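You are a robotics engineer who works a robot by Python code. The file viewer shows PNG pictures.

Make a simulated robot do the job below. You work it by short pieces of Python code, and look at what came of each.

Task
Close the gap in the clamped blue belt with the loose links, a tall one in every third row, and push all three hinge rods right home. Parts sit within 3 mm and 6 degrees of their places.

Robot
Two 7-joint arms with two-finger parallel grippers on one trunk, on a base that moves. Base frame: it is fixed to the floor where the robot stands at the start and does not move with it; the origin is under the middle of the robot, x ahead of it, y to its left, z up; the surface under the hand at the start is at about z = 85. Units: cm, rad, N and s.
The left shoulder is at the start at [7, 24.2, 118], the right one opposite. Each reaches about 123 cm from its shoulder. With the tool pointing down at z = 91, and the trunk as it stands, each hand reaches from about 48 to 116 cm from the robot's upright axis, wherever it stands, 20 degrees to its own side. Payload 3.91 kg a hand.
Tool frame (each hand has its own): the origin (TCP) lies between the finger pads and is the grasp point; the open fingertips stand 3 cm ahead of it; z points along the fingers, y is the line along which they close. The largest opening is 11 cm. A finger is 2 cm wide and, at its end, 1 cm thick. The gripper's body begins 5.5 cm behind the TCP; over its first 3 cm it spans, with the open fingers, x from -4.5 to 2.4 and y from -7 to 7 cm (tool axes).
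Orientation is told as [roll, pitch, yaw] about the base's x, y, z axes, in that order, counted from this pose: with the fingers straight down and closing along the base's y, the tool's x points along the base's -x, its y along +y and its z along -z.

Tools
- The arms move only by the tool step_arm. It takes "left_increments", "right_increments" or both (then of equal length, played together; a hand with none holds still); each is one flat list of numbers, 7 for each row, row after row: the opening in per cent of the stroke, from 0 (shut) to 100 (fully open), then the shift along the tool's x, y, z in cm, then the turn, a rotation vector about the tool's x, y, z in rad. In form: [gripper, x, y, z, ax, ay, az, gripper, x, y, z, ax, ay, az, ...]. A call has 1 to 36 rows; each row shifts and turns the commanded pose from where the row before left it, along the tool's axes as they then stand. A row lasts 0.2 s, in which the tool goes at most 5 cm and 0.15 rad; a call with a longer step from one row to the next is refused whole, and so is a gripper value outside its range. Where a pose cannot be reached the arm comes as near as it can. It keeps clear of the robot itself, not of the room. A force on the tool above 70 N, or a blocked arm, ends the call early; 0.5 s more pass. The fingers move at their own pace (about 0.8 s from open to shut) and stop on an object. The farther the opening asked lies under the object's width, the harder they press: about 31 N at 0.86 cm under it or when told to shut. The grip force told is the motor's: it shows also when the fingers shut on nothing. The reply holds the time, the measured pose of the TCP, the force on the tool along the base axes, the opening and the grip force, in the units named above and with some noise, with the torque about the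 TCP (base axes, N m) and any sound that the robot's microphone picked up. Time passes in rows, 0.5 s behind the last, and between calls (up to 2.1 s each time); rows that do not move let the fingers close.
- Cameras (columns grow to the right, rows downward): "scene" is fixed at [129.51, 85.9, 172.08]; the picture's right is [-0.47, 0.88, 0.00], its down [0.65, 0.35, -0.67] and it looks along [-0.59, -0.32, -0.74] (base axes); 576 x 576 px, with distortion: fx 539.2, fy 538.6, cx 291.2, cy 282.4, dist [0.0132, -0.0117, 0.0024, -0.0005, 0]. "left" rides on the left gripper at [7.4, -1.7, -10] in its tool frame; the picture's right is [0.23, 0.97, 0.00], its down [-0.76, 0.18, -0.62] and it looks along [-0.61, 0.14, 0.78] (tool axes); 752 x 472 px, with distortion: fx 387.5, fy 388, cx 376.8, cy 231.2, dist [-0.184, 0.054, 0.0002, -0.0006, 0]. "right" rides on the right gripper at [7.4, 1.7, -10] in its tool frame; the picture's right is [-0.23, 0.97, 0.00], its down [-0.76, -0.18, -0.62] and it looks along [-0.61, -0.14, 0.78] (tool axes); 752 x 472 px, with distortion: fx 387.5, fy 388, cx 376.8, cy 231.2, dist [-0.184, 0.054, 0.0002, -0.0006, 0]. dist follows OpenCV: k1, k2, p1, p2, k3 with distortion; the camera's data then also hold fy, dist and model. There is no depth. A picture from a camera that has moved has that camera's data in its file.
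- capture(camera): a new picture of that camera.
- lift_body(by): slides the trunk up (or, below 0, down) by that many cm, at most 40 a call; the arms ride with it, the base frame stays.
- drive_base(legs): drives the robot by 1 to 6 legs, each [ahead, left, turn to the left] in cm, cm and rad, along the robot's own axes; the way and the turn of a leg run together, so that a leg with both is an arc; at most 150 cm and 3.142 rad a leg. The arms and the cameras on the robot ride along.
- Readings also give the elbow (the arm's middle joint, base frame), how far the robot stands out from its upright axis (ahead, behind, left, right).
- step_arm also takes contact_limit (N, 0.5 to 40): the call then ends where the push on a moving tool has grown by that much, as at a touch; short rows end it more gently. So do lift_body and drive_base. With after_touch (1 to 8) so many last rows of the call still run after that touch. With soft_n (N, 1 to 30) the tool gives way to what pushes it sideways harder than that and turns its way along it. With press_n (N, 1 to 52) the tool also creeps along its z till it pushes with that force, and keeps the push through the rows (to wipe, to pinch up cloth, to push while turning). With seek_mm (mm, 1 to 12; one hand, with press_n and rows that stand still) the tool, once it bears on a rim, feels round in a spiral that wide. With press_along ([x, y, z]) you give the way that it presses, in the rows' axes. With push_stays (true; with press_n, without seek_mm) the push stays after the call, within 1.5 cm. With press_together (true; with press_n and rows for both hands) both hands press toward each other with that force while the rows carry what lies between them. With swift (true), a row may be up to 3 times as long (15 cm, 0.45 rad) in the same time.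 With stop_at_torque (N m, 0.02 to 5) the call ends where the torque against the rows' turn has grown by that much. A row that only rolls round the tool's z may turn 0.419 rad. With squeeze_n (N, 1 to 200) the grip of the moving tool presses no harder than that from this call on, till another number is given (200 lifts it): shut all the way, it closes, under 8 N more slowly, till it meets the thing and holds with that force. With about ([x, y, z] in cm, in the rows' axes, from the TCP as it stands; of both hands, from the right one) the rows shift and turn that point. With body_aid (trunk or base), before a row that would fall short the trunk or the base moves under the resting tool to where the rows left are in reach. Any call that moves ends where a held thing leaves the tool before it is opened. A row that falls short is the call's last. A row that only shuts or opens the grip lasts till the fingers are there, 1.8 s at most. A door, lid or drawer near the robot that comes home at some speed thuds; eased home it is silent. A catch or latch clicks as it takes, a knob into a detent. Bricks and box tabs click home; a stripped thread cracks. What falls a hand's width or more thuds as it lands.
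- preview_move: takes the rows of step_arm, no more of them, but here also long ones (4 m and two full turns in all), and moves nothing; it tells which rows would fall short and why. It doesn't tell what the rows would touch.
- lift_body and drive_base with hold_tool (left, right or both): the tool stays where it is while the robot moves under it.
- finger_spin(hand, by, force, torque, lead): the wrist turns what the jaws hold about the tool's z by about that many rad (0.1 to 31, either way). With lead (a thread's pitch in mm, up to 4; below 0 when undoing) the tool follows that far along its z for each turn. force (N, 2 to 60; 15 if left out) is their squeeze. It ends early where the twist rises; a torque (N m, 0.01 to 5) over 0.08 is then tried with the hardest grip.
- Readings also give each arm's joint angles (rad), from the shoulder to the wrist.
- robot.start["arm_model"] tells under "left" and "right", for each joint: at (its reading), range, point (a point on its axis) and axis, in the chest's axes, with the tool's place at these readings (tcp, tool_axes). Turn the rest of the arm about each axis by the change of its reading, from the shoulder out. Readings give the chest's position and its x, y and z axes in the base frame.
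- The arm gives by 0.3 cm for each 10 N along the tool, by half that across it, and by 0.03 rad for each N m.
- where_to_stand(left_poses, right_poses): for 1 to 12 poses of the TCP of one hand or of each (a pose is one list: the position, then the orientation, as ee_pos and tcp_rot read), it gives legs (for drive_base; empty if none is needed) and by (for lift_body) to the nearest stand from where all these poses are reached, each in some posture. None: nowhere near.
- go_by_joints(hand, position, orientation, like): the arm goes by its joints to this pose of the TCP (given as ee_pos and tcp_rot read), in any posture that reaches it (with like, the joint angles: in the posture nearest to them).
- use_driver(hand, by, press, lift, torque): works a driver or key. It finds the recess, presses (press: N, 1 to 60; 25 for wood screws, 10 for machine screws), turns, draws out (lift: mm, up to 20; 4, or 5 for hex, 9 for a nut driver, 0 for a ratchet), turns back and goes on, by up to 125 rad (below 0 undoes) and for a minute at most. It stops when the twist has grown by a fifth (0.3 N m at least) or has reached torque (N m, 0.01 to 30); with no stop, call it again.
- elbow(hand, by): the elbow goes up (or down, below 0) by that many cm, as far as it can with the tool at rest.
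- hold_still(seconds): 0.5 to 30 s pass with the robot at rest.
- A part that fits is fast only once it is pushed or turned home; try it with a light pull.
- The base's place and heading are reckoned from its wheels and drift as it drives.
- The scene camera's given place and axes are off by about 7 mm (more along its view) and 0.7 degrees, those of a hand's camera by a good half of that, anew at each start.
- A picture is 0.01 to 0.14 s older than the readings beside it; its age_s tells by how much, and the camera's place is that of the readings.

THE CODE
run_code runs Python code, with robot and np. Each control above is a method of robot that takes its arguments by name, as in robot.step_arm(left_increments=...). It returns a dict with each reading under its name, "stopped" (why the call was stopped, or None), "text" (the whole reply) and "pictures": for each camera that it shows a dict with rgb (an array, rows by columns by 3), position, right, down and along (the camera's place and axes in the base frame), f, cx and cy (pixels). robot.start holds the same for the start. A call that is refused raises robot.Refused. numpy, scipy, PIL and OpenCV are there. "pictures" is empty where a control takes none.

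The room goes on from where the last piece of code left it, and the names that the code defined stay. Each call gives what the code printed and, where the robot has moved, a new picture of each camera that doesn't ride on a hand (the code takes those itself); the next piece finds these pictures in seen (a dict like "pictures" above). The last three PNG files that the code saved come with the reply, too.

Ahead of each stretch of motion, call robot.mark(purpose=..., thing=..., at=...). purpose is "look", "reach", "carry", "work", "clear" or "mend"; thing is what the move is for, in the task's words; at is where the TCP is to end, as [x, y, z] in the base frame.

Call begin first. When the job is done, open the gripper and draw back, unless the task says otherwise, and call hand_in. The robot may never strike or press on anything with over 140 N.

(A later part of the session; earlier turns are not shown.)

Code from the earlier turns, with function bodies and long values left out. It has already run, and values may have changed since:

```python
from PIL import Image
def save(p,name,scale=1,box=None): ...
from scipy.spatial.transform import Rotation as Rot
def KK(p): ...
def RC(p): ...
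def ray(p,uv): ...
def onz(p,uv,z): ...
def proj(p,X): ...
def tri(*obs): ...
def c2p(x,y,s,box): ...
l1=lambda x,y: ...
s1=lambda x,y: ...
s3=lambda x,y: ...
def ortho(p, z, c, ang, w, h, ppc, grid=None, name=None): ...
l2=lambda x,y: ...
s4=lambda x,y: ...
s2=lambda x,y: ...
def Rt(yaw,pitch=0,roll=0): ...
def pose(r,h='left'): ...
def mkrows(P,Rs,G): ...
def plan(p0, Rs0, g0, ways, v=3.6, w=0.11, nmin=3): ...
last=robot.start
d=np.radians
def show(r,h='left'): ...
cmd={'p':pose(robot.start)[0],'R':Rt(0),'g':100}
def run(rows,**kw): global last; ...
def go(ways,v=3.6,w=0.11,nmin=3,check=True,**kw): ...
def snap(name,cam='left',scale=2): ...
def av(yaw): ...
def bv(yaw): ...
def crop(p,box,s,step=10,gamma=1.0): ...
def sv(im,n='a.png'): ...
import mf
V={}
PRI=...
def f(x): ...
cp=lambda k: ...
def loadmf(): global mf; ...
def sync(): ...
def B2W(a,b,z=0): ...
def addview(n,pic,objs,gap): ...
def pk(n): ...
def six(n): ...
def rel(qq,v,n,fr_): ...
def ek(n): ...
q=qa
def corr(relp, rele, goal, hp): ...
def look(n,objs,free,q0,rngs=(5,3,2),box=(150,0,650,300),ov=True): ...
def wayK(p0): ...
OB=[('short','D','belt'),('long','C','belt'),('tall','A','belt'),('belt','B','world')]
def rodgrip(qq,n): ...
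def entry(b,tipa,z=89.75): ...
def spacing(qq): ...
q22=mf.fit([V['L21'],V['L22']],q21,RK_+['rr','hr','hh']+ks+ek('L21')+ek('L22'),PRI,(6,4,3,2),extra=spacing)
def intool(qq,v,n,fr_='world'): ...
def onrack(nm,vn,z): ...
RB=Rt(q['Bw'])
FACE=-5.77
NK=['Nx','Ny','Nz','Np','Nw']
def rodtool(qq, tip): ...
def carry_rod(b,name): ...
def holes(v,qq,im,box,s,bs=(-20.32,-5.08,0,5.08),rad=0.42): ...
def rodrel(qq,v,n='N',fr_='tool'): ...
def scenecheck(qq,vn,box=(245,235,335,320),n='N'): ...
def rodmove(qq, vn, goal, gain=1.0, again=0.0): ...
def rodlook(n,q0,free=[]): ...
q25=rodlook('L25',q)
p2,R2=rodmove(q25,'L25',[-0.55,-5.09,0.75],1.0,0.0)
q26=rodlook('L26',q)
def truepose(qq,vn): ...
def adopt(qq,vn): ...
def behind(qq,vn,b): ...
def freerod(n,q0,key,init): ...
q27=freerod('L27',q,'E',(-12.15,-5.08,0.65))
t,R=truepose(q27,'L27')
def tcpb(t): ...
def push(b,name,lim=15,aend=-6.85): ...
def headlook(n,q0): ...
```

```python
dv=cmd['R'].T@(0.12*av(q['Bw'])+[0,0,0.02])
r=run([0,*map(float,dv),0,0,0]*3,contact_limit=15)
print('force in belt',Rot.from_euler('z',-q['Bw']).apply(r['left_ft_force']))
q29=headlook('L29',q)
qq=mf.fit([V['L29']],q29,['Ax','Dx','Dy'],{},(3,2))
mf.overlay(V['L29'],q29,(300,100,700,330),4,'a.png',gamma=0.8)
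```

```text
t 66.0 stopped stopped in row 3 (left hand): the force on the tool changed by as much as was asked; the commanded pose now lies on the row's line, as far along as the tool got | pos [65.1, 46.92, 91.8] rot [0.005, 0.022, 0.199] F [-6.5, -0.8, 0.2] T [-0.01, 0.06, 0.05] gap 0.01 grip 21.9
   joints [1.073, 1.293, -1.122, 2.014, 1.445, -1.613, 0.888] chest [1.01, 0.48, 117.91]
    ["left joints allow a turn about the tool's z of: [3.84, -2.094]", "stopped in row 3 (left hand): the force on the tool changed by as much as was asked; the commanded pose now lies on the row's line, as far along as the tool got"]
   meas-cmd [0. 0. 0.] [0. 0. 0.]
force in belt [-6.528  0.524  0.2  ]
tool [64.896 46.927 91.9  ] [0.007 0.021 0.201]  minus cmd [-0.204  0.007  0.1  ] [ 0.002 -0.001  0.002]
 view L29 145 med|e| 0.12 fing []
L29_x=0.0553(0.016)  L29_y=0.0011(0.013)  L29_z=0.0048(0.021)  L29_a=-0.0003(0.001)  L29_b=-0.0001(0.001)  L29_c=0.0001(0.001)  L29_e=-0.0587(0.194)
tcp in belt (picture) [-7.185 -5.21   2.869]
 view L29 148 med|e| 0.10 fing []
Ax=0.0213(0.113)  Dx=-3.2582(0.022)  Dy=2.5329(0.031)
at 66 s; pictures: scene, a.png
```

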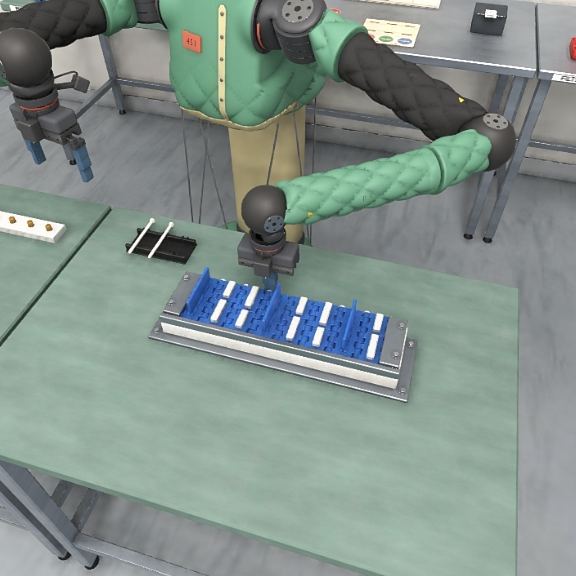

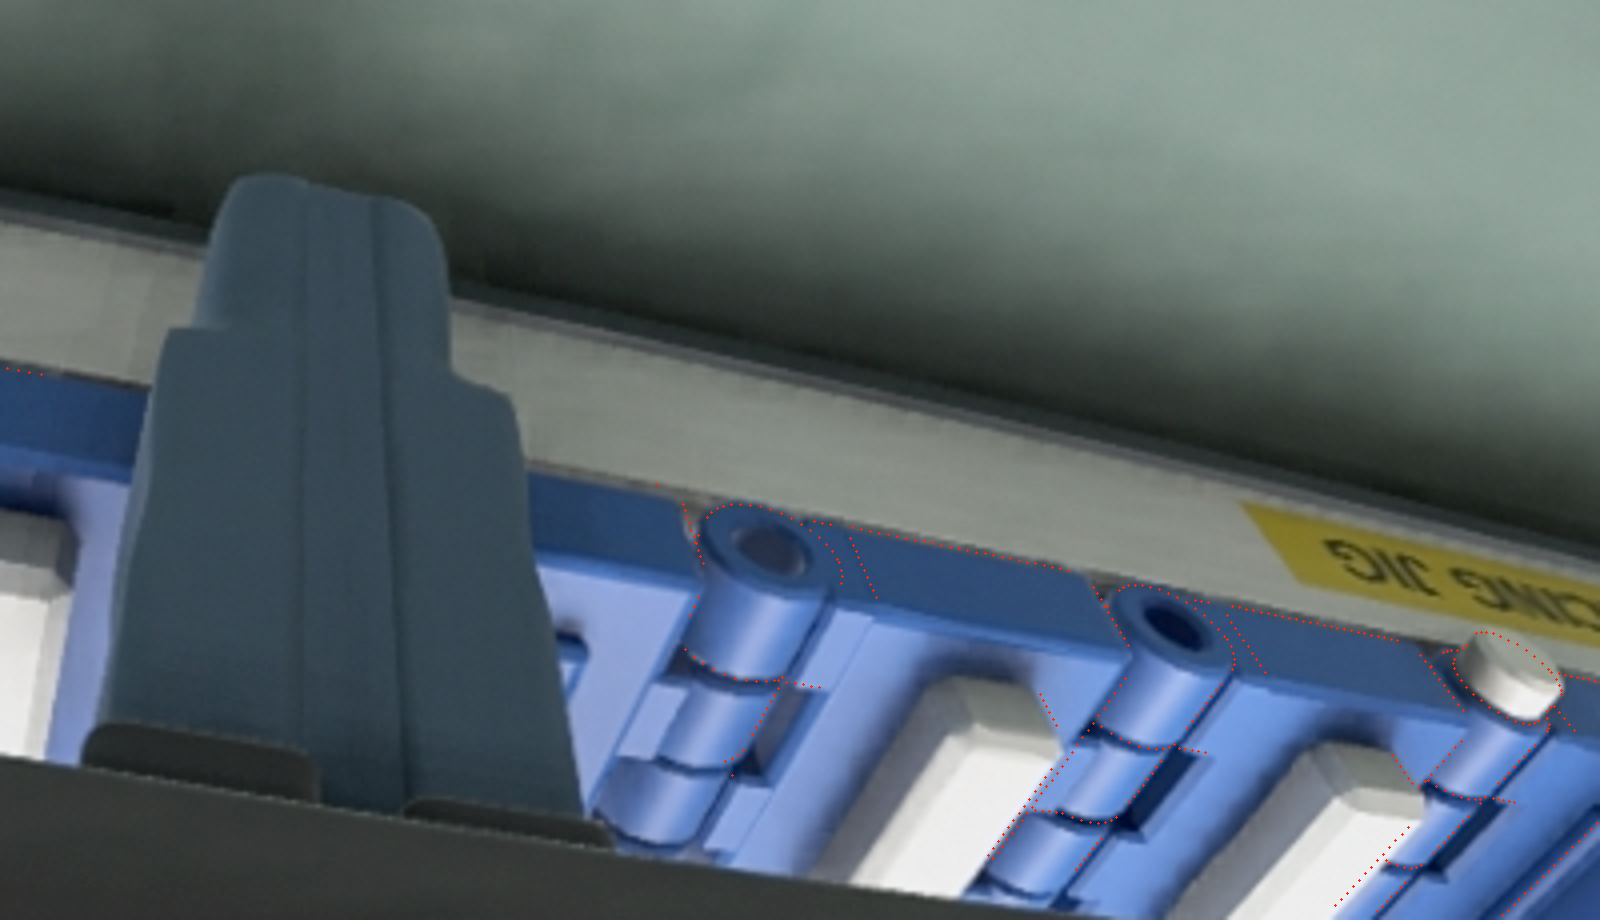

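```python
adopt(q29,'L29')
pw=B2W(-9.6,-5.6,q['Bz']+4.6)
robot.mark(purpose='clear',thing='first hinge rod',at=[float(x) for x in pw])
go([(B2W(-8.0,-5.2,q['Bz']+3.1),RB,10),(pw,Rt(q['Bw'],d(-2)),40)],v=1.2)
def homelook(n,q0,rods):
    pic=sync(); addview(n,pic,OB,last['left_finger_gap']); ks=pk(n)
    for k in ks:
        if k[-1] in 'xyz': PRI[k]=(0,0.1)
    qq=mf.fit([V[n]],q0,ks+ek(n),PRI,(4,3,2))
    V[n]['objs']=OB+[('rod',k,'belt') for k in rods]
    for k,b in rods.items(): qq.update({k+'x':FACE-0.05,k+'y':b,k+'z':0.75,k+'p':0,k+'w':0})
    return qq
q30=homelook('L30',q,{'E':-5.08})
sv(np.vstack([mf.overlay(V['L30'],q30,(80,120,620,290),3.3,gamma=0.8),np.array(Image.fromarray(V['L30']['pic']['rgb']).crop((80,120,620,290)).resize((1782,561),Image.BICUBIC))]))
```

```text
t 67.2 stopped None | pos [62.82, 46.01, 93.63] rot [-0.005, -0.055, 0.207] F [-0.7, -0.4, 0.6] T [0.01, -0.01, 0.02] gap 4.41 grip 0.1
   joints [1.066, 1.346, -1.101, 2.108, 1.415, -1.564, 0.941] chest [1.04, 0.48, 117.92]
    ["left joints allow a turn about the tool's z of: [3.84, -2.094]"]
   meas-cmd [ 0.156 -0.05  -0.006] [-0.001 -0.021  0.004]
tool [62.686 46.035 93.556] [-0.005 -0.055  0.207]  minus cmd [ 0.022 -0.025 -0.08 ] [-0.001 -0.021  0.005]
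 view L30 123 med|e| 0.09 fing []
L30_x=0.0424(0.025)  L30_y=-0.0460(0.022)  L30_z=-0.0015(0.034)  L30_a=-0.0000(0.001)  L30_b=-0.0000(0.001)  L30_c=0.0003(0.001)  L30_e=0.0702(0.220)
at 67 s; pictures: scene, a.png
```

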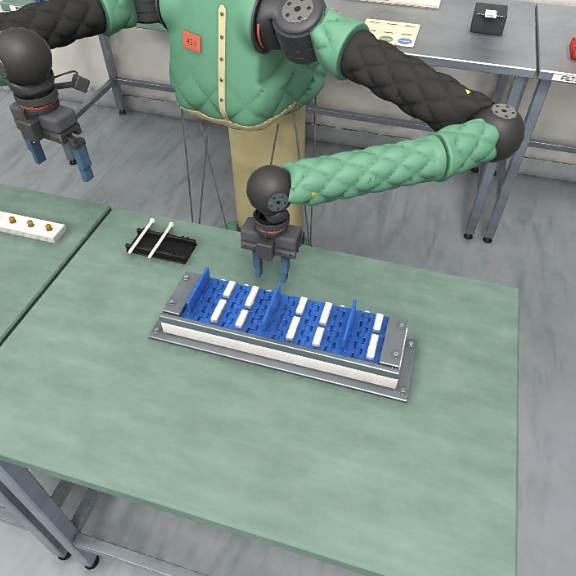

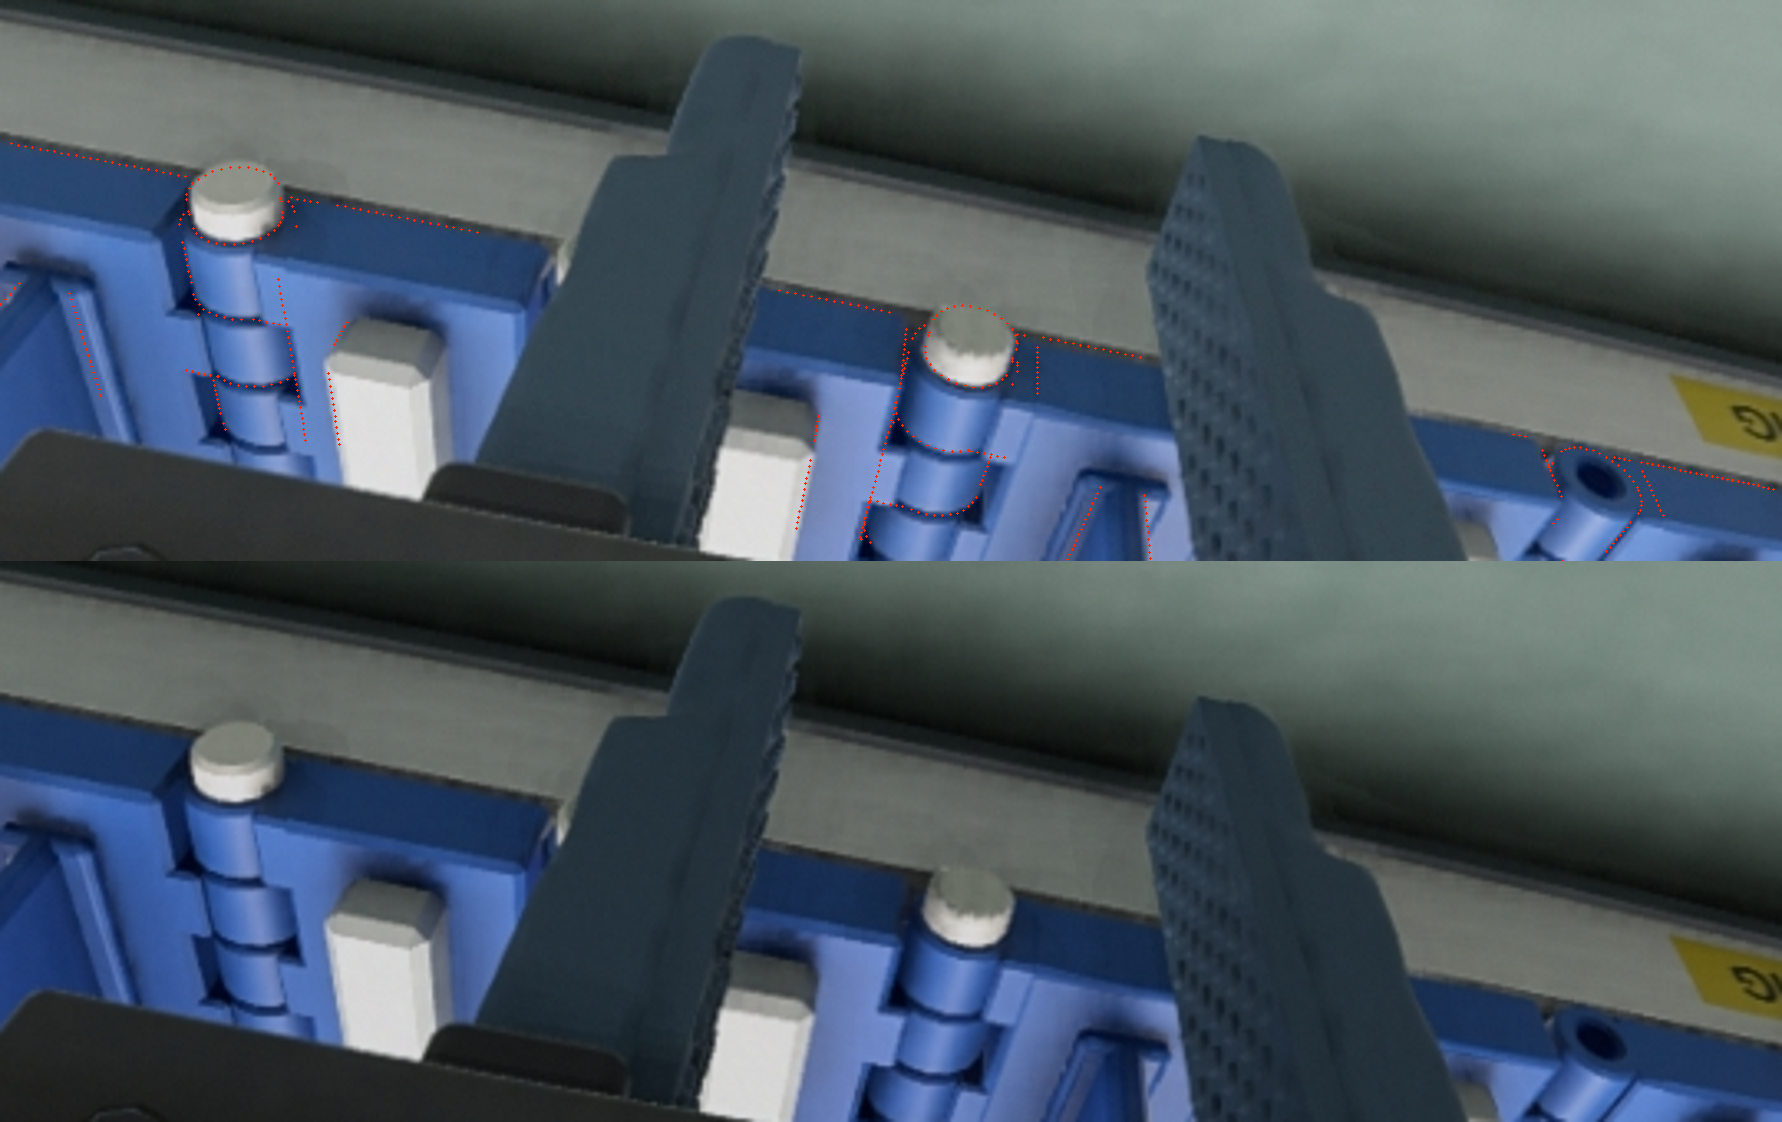

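```python
adopt(q30,'L30')
q.update(Ax=0.0)
for n in 'UWX': q.update({n+c:q22[n+c] for c in 'xyzw'})
def reach_rod(n,name):
    pg,Rg=rodgrip(q,n)
    robot.mark(purpose='reach',thing=name,at=[float(x) for x in pg])
    p0=cmd['p'].copy()
    go([(0.5*(p0+pg)+[-1,0,4],Rt(q['Bw'],d(-10)),34),(pg+[-0.1,0.6,3.0],Rg,30),(pg,Rg,27)],v=3.2)
reach_rod('W','second hinge rod')
def racklook(vn,rods,held=None):
    pic=sync(); addview(vn,pic,[('rod',n,'world') for n in rods],last['left_finger_gap']); ks=pk(vn)
    for k in ks:
        if k[-1] in 'xyz': PRI[k]=(0,0.1)
    qq=mf.fit([V[vn]],q,ks+ek(vn),PRI,(6,4,3,2))
    o,ax=intool(qq,V[vn],rods[0]); print(o,ax,'at fingers',o-ax*o[0]/ax[0])
    mf.overlay(V[vn],qq,(130,0,520,290),3.6,'a.png'); return qq,o,ax
q31,o,ax=racklook('L31','WX')
```

```text
t 70.8 stopped None | pos [60.8, 15.81, 89.45] rot [0.001, -0.253, 0.204] F [-0.5, -0.1, 0.2] T [0.01, -0.05, -0.04] gap 2.93 grip 0.0
   joints [1.079, 0.841, -1.236, 2.286, 1.03, -1.74, 1.522] chest [1.21, 0.16, 117.89]
    ["left joints allow a turn about the tool's z of: [4.712, -1.571]"]
   meas-cmd [-0.113  0.117  0.021] [-0.001  0.009  0.003]
tool [60.839 15.851 89.552] [ 0.001 -0.257  0.2  ]  minus cmd [-0.074  0.158  0.123] [-0.     0.005 -0.   ]
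 view L31 149 med|e| 0.11 fing []
L31_x=0.0519(0.017)  L31_y=-0.0390(0.007)  L31_z=0.0392(0.014)  L31_a=-0.0000(0.001)  L31_b=0.0001(0.001)  L31_c=0.0007(0.001)  L31_e=0.0470(0.088)
[-4.723 -0.121 -1.125] [ 0.967 -0.001 -0.254] at fingers [ 0.    -0.123 -2.364]
at 71 s; pictures: scene, a.png
```

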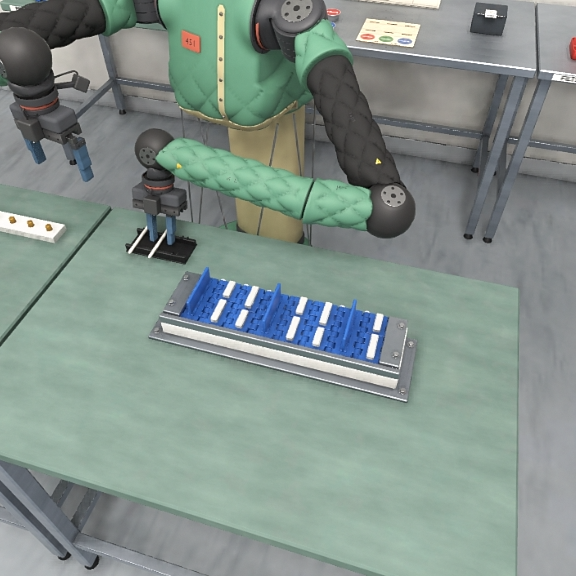

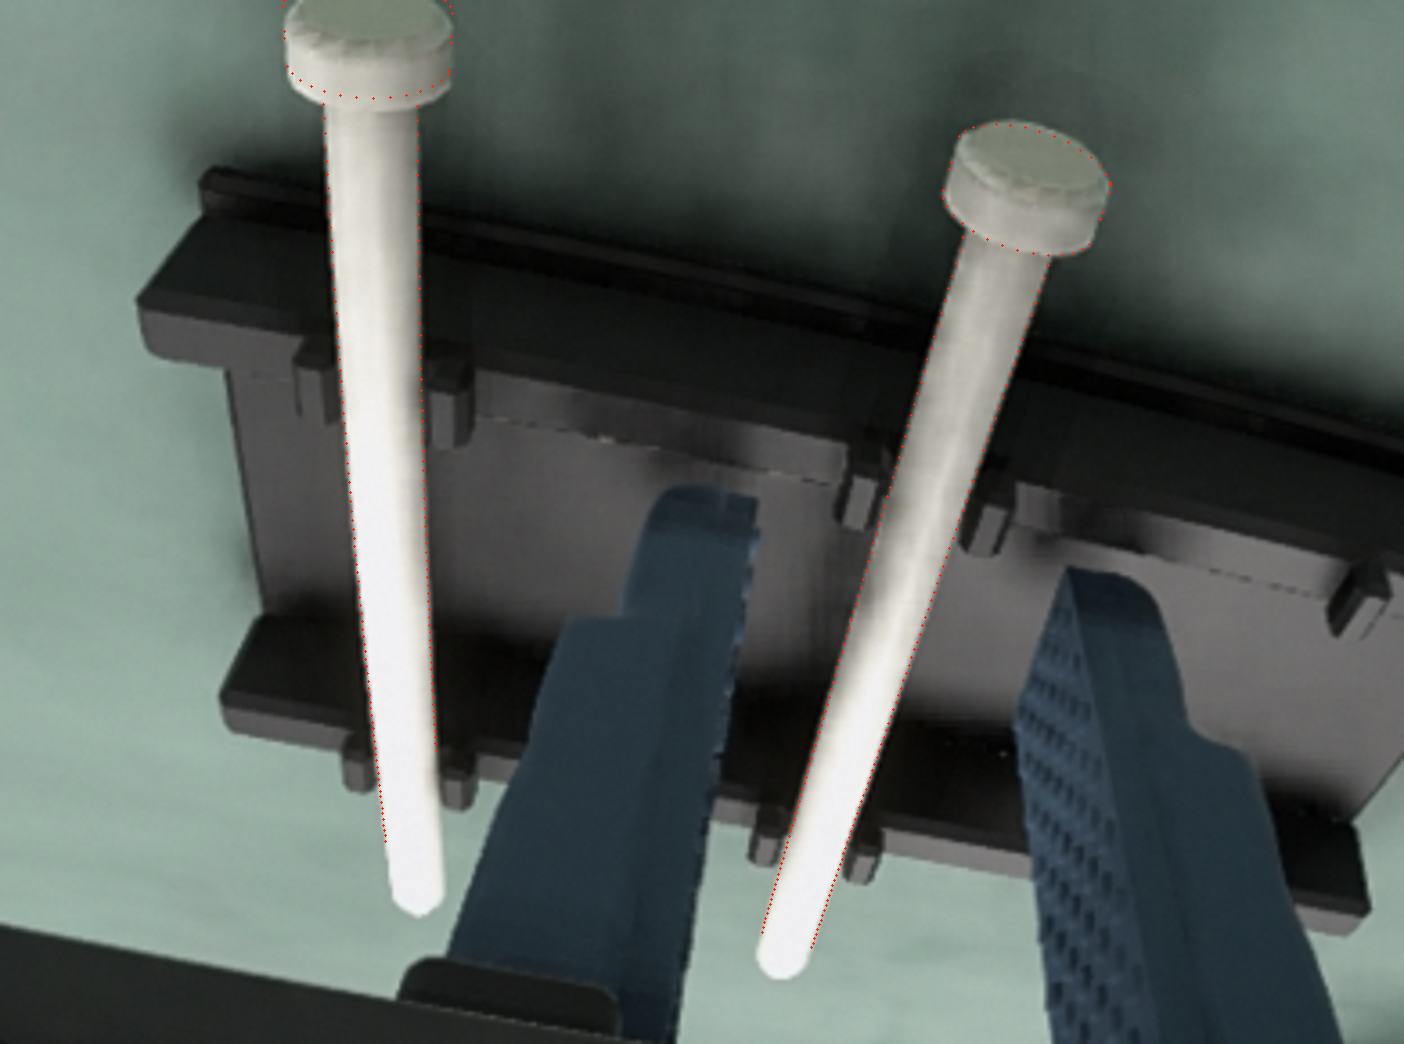

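```python
def slideX(qq): return [((np.array([qq['Xx'],qq['Xy'],0])-[q['Xx'],q['Xy'],0])@bv(q['Xw']))/0.002]
q31['Xx']+=0.1*np.cos(0.2); q31['Xy']+=0.1*np.sin(0.2)
q31=mf.fit([V['L31']],q31,['L31_'+c for c in 'xyzabc']+['Xx','Xy','L31_e'],PRI,(3,2),extra=slideX)
q.update(Xx=q31['Xx'],Xy=q31['Xy']); o,ax=intool(q31,V['L31'],'W'); print(o,ax)
def grip_rod(vn,o,ax,others,dy,dz):
    r=run([18,0,dy,dz,0,0,0]+[0,0,0,0,0,0,0]*2)
    pic=sync(); addview(vn,pic,[('rod','N','tool')]+[('rod',n,'world') for n in others],0.7); ks=pk(vn)
    for k in ks:
        if k[-1] in 'xyz': PRI[k]=(0,0.1)
    qq=dict(q); qq.update(Nx=o[0],Ny=0,Nz=o[2]+dz,Nr=0,Np=float(np.arcsin(-ax[2])),Nw=0)
    qq=mf.fit([V[vn]],qq,NK+ks+ek(vn),PRI,(5,3,2),extra=onrack('N',vn,q['Uz']))
    o,ax=intool(qq,V[vn],'N','tool'); print(o,ax,'at fingers',o-ax*o[0]/ax[0])
    mf.overlay(V[vn],qq,(130,0,520,290),3.6,'a.png'); return qq
q32=grip_rod('L32',o,ax,'X',-0.08,0.08)
```

```text
view L31 152 med|e| 0.11 fing []
L31_x=0.0515(0.018)  L31_y=-0.0393(0.007)  L31_z=0.0408(0.014)  L31_a=-0.0001(0.001)  L31_b=0.0001(0.001)  L31_c=0.0008(0.001)  Xx=57.7248(0.025)  Xy=9.9424(0.005)  L31_e=0.0424(0.088)
[-4.723 -0.12  -1.127] [ 0.967 -0.001 -0.254]
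t 71.7 stopped None | pos [60.86, 15.62, 89.48] rot [0.001, -0.251, 0.204] F [0.2, -0.6, 1.5] T [-0.04, 0.01, -0.01] gap 0.51 grip 31.0
   joints [1.079, 0.838, -1.234, 2.285, 1.03, -1.74, 1.524] chest [1.2, 0.15, 117.89]
    ["left joints allow a turn about the tool's z of: [4.712, -1.571]"]
   meas-cmd [-0.015 -0.156  0.005] [-0.001  0.006  0.004]
tool [60.84  15.654 89.48 ] [ 0.    -0.253  0.202]  minus cmd [-0.035 -0.122  0.005] [-0.001  0.003  0.001]
 view L32 110 med|e| 0.10 fing []
Nx=-4.7115(0.027)  Ny=0.0117(0.016)  Nz=-1.0788(0.086)  Np=0.2536(0.002)  Nw=-0.0025(0.007)  L32_x=0.1036(0.049)  L32_y=0.0391(0.019)  L32_z=0.0504(0.078)  L32_a=-0.0001(0.001)  L32_b=-0.0001(0.001)  L32_c=0.0001(0.001)  L32_e=-0.0049(0.128)
[-4.712  0.012 -1.079] [ 0.968 -0.002 -0.251] at fingers [ 0.   0.  -2.3]
at 72 s; pictures: scene, a.png
```

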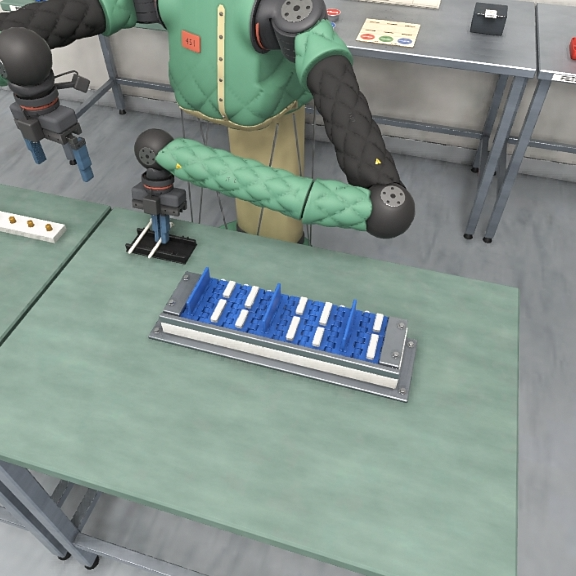

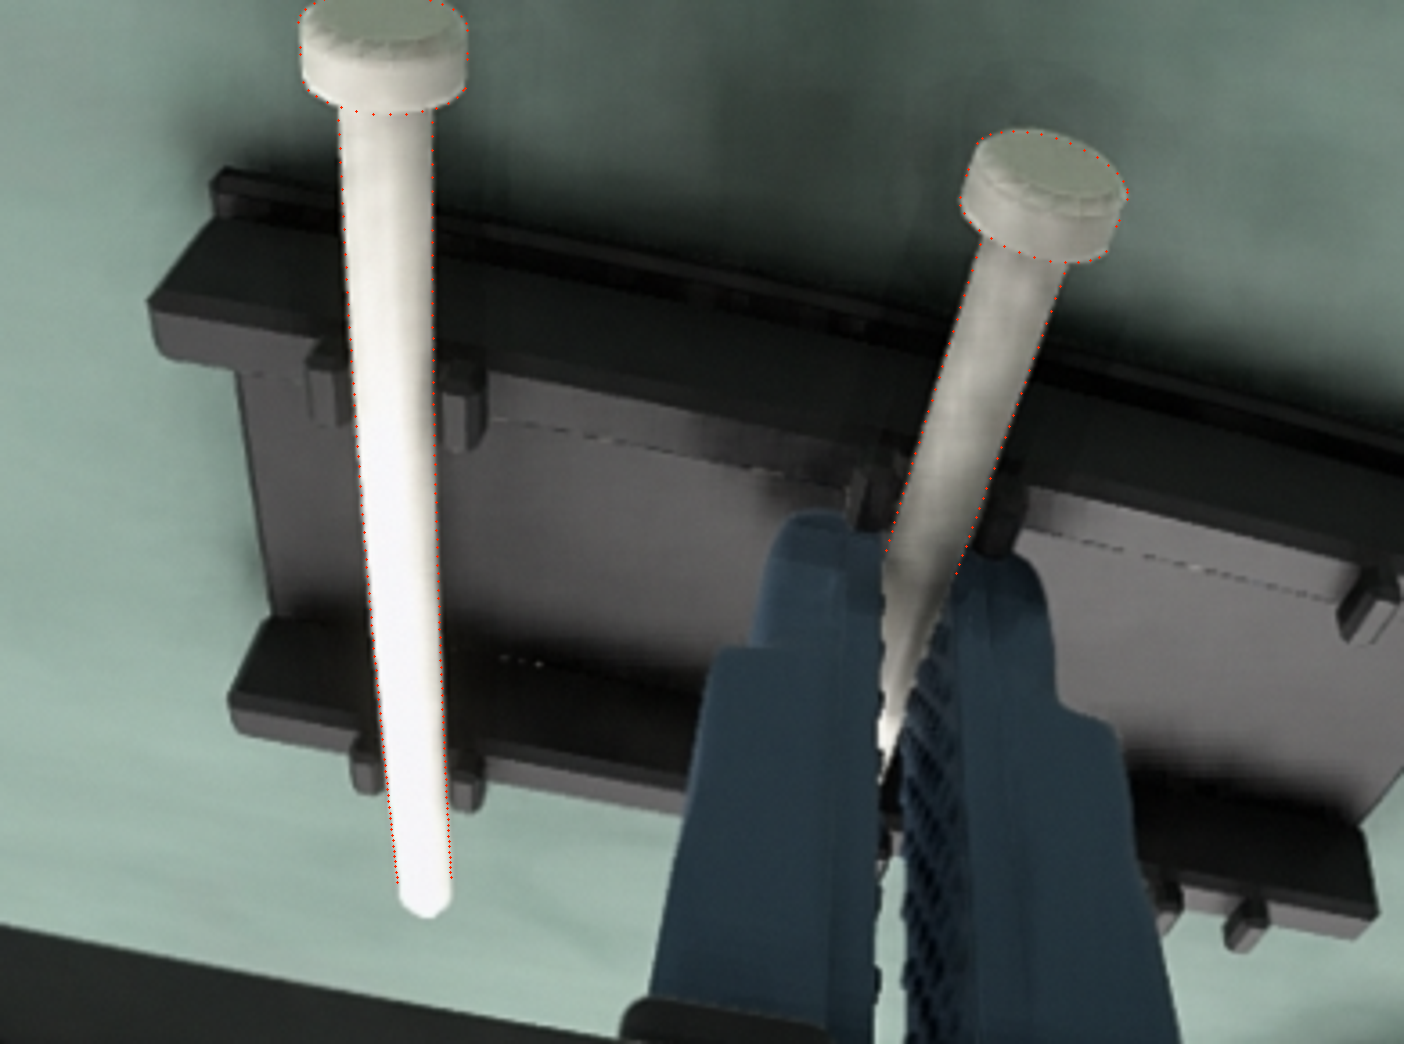

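```python
q.update({k:q32[k] for k in NK}); adopt(q32,'L32')
pe,Re=carry_rod(5.07,'second hinge rod')
q33=rodlook('L33',q)
b1=(0,180,330,310); b2=(420,240,750,370)
sv(np.vstack([holes(V['L33'],q33,mf.overlay(V['L33'],q33,b,5.5,gamma=0.7),b,5.5) for b in (b1,b2)]))
mf.overlay(V['L33'],q33,(340,20,470,220),4,'b.png')
sv(scenecheck(q33,'L33',box=(285,240,375,325)),'c.png')
```

```text
t 75.9 stopped None | pos [56.76, 55.71, 91.84] rot [0.002, -0.255, 0.203] F [0.5, 0.5, 0.0] T [-0.03, 0.02, 0.01] gap 0.51 grip 30.7
   joints [0.927, 1.627, -1.107, 2.201, 1.29, -1.225, 0.841] chest [1.01, 0.52, 118.12]
    ["left joints allow a turn about the tool's z of: [3.84, -2.094]"]
   meas-cmd [ 0.14  -0.001 -0.172] [ 0.003 -0.001 -0.001]
tool [56.791 55.576 91.778] [ 0.002 -0.258  0.2  ]  minus cmd [ 0.171 -0.135 -0.234] [ 0.003 -0.004 -0.005]
 view L33 90 med|e| 0.19 fing []
L33_x=-0.0391(0.046)  L33_y=0.0710(0.042)  L33_z=0.0367(0.036)  L33_a=-0.0017(0.001)  L33_b=-0.0004(0.001)  L33_c=0.0013(0.001)  L33_e=-0.0009(0.213)
tip,axis,head [-6.144  4.957  0.587] [ 1.    -0.003  0.005] [-17.744   4.997   0.533]
scene: b-equivalent offset along shaft [(np.float64(6.5), 0.01), (np.float64(7.25), 0.03), (np.float64(8.0), 0.01), (np.float64(8.75), 0.01), (np.float64(9.5), 0.0), (np.float64(10.25), 0.03), (np.float64(11.0), 0.02)] z weight -0.18617502641406922
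at 76 s; pictures: scene, a.png, b.png, c.png
```

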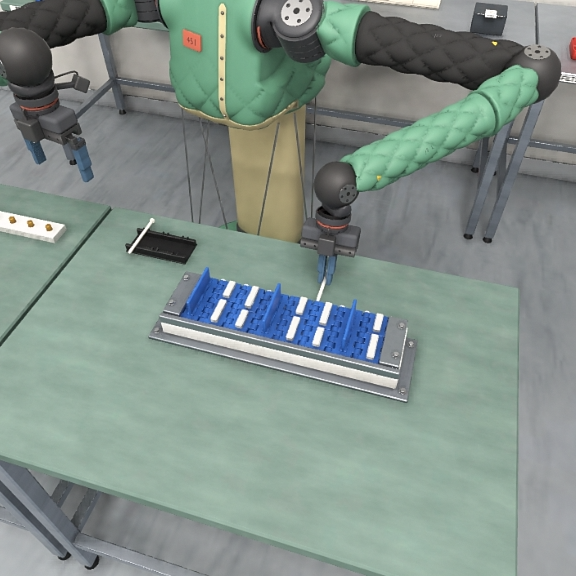

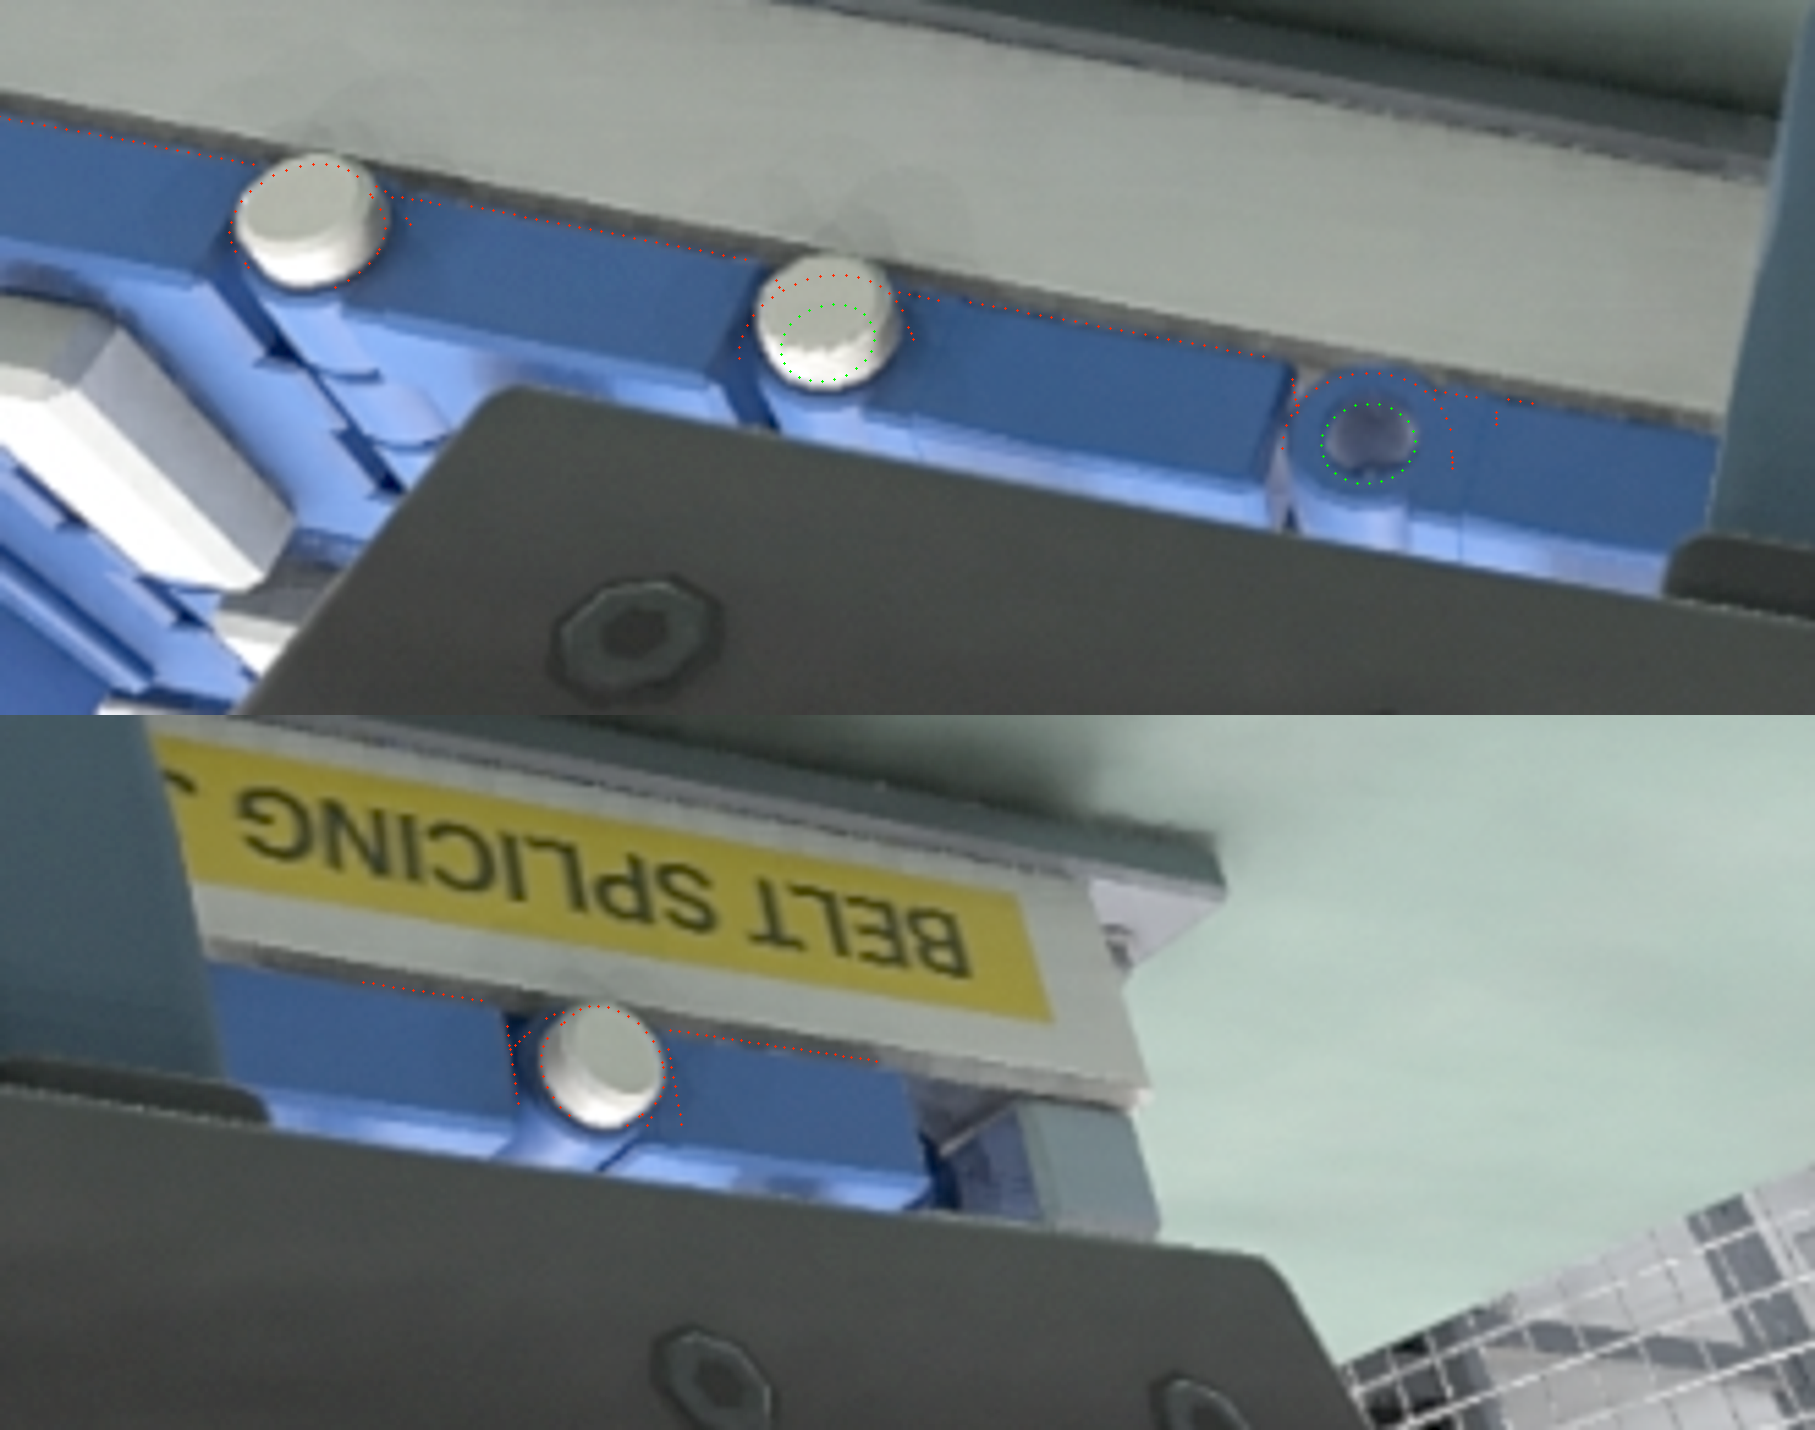

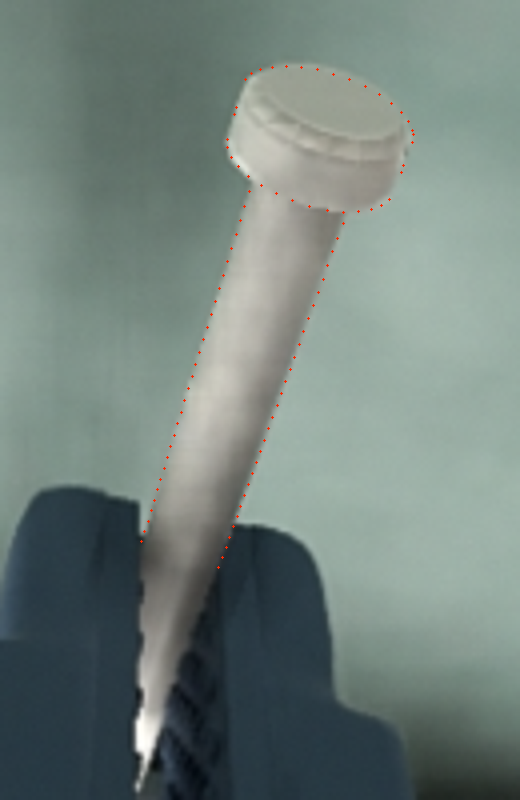

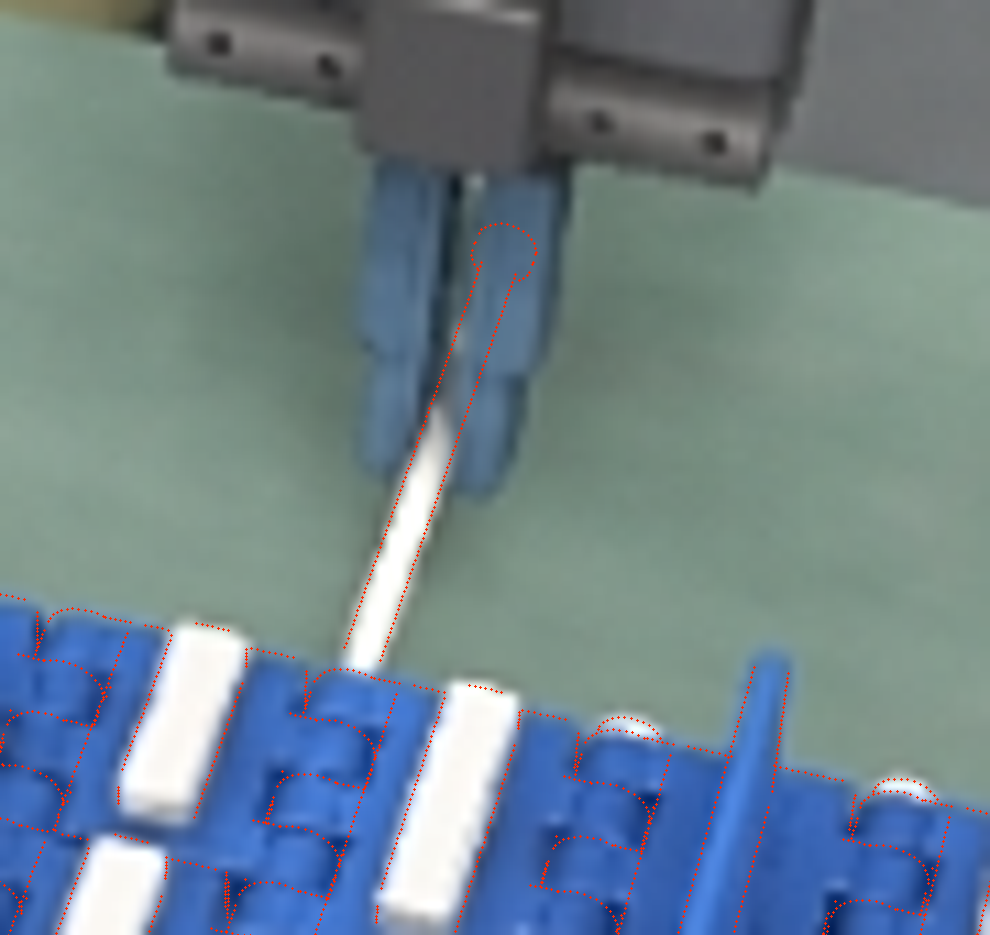

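```python
def insert(q0,vn,b,name,n1,n2,gain=0.65):
    robot.mark(purpose='work',thing=name,at=[float(x) for x in pe+5.6*av(q['Bw'])])
    p1,R1=rodmove(q0,vn,[-5.95,b,0.73],gain,0.5); p2,R2=rodmove(q0,vn,[-5.6,b,0.73],gain,0.5)
    r=go([(p1,R1,0),(p2,R2,0)],v=0.25,contact_limit=6)
    qa_=rodlook(n1,q); tip,ax,h=rodrel(qa_,V[n1])
    if r['stopped'] or abs(tip[1]-b)>0.11 or abs(tip[2]-0.73)>0.11: print('not centred'); return qa_,False
    p2,R2=rodmove(qa_,n1,[-0.6,b,0.74],1.0,0.0); p1,R1=rodmove(qa_,n1,[-5.2,b,0.74],0.7,0.0)
    r=go([(p1,R1,0),(p2,R2,0)],v=0.45,contact_limit=10)
    qb=rodlook(n2,q); mf.overlay(V[n2],qb,(100,0,700,330),3,'a.png',gamma=0.8)
    return qb,r['stopped'] is None
q35,ok=insert(q33,'L33',5.07,'second hinge rod','L34','L35')
```

```text
t 77.0 stopped None | pos [57.28, 55.86, 92.06] rot [0.001, -0.258, 0.201] F [-0.6, 0.4, 0.2] T [0.0, 0.0, -0.04] gap 0.51 grip 30.9
   joints [0.929, 1.621, -1.103, 2.19, 1.293, -1.229, 0.834] chest [0.97, 0.51, 118.12]
    ["left joints allow a turn about the tool's z of: [3.665, -2.094]"]
   meas-cmd [-0.036  0.114  0.172] [-0.001 -0.002 -0.001]
tool [57.093 55.844 92.089] [ 0.001 -0.259  0.202]  minus cmd [-0.223  0.098  0.201] [ 0.    -0.004  0.001]
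 view L34 103 med|e| 0.13 fing []
L34_x=0.0040(0.043)  L34_y=-0.0117(0.040)  L34_z=-0.0712(0.033)  L34_a=-0.0009(0.001)  L34_b=-0.0000(0.001)  L34_c=0.0005(0.001)  L34_e=0.0693(0.223)
tip,axis,head [-5.766  5.08   0.797] [ 1.    -0.002  0.006] [-17.366   5.103   0.731]
t 80.5 stopped None | pos [62.34, 57.04, 91.95] rot [0.001, -0.258, 0.2] F [-0.1, -2.2, -0.5] T [-0.05, 0.01, -0.05] gap 0.51 grip 30.7
   joints [0.941, 1.532, -1.072, 2.08, 1.297, -1.276, 0.785] chest [1.01, 0.5, 118.12]
    ["left joints allow a turn about the tool's z of: [3.665, -2.094]"]
   meas-cmd [ 0.185  0.167 -0.082] [-0.001  0.001 -0.002]
tool [62.139 56.942 91.83 ] [ 0.    -0.258  0.2  ]  minus cmd [-0.016  0.07  -0.202] [-0.001  0.002 -0.002]
 view L35 140 med|e| 0.21 fing []
L35_x=0.1093(0.025)  L35_y=-0.0217(0.016)  L35_z=0.0771(0.022)  L35_a=-0.0000(0.001)  L35_b=0.0000(0.001)  L35_c=0.0012(0.001)  L35_e=-0.1570(0.158)
tip,axis,head [-0.505  5.099  0.674] [ 1.    -0.003  0.004] [-12.104   5.139   0.627]
at 81 s; pictures: scene, a.png
```

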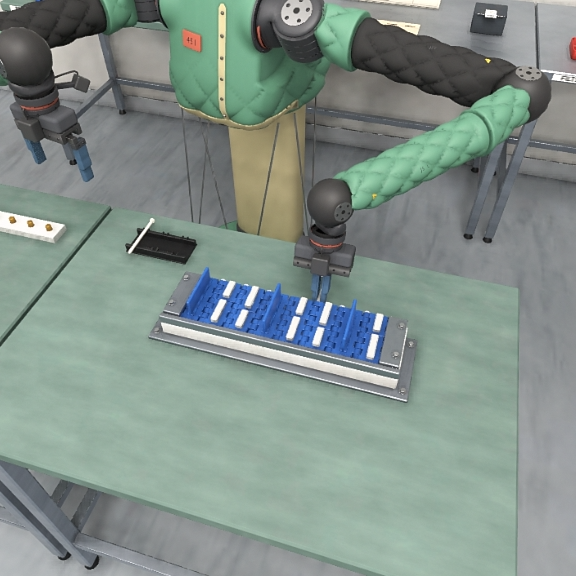

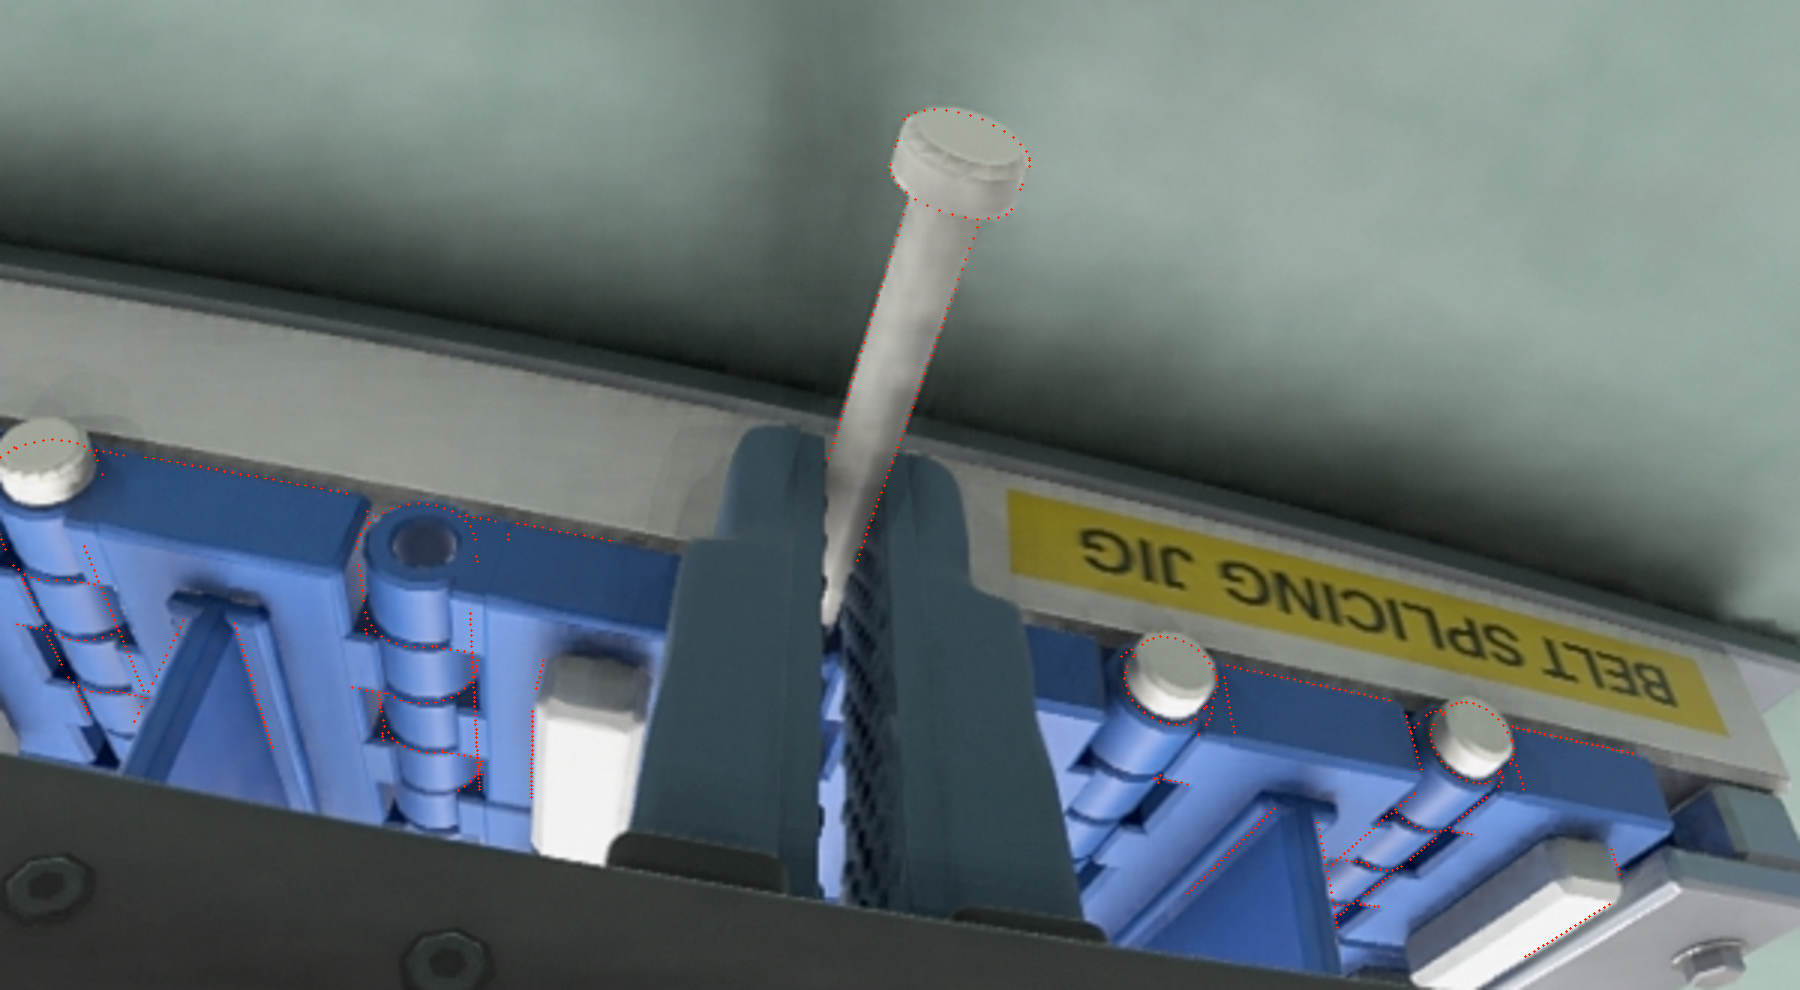

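```python
def finish(q0,vn,b,name,key,n1,n2):
    r=behind(q0,vn,b)
    qq=freerod(n1,q,key,(-12.15,b,0.6)); t=tcpb(cmd['p']); print('tcp',t)
    mf.overlay(V[n1],qq,(250,80,550,310),3,'b.png',gamma=0.8)
    assert qq[key+'x']-0.4>t[0]+1.1 and abs(qq[key+'y']-b)<0.35 and abs(t[1]-b)<0.3
    r=push(b,name,lim=18,aend=-6.78)
    qq=headlook(n2,q); save(V[n2]['pic'],'a.png',2)
    save(robot.capture(camera='scene')['pictures']['scene'],'c.png',8,(240,250,380,360))
    return qq
q37=finish(q35,'L35',5.08,'second hinge rod','F','L36','L37')
```

```text
t 82.9 stopped None | pos [56.19, 55.71, 92.14] rot [-0.003, 0.003, 0.202] F [-0.7, -0.7, 0.8] T [0.04, -0.01, -0.01] gap 2.45 grip 0.0
   joints [0.932, 1.559, -1.058, 2.112, 1.496, -1.463, 0.757] chest [0.99, 0.5, 118.12]
    ["left joints allow a turn about the tool's z of: [3.665, -2.094]"]
   meas-cmd [ 0.086  0.094 -0.016] [-0.004  0.002 -0.   ]
tool [56.116 55.591 92.273] [-0.003  0.002  0.204]  minus cmd [ 0.012 -0.025  0.117] [-0.003  0.001  0.001]
 view L36 7 med|e| 0.03 fing []
L36_x=-0.0005(0.082)  L36_y=-0.0001(0.099)  L36_z=-0.0006(0.072)  L36_a=0.0000(0.001)  L36_b=0.0000(0.001)  L36_c=-0.0000(0.001)  L36_e=0.0004(0.297)  Fx=-41.0828(12.543)  Fy=-2.2540(2.531)  Fz=2.9581(0.100)  Fp=0.0597(0.020)  Fw=0.1978(0.013)
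tcp [-14.098   5.053   3.237]
Traceback (most recent call last):
  File "code51", line 11, in <module>
    q37=finish(q35,'L35',5.08,'second hinge rod','F','L36','L37')
  File "code51", line 6, in finish
    assert qq[key+'x']-0.4>t[0]+1.1 and abs(qq[key+'y']-b)<0.35 and abs(t[1]-b)<0.3
           ^^^^^^^^^^^^^^^^^^^^^^^^^^^^^^^^^^^^^^^^^^^^^^^^^^^^^^^^^^^^^^^^^^^^^^^^
AssertionError
at 83 s; pictures: scene, b.png
```

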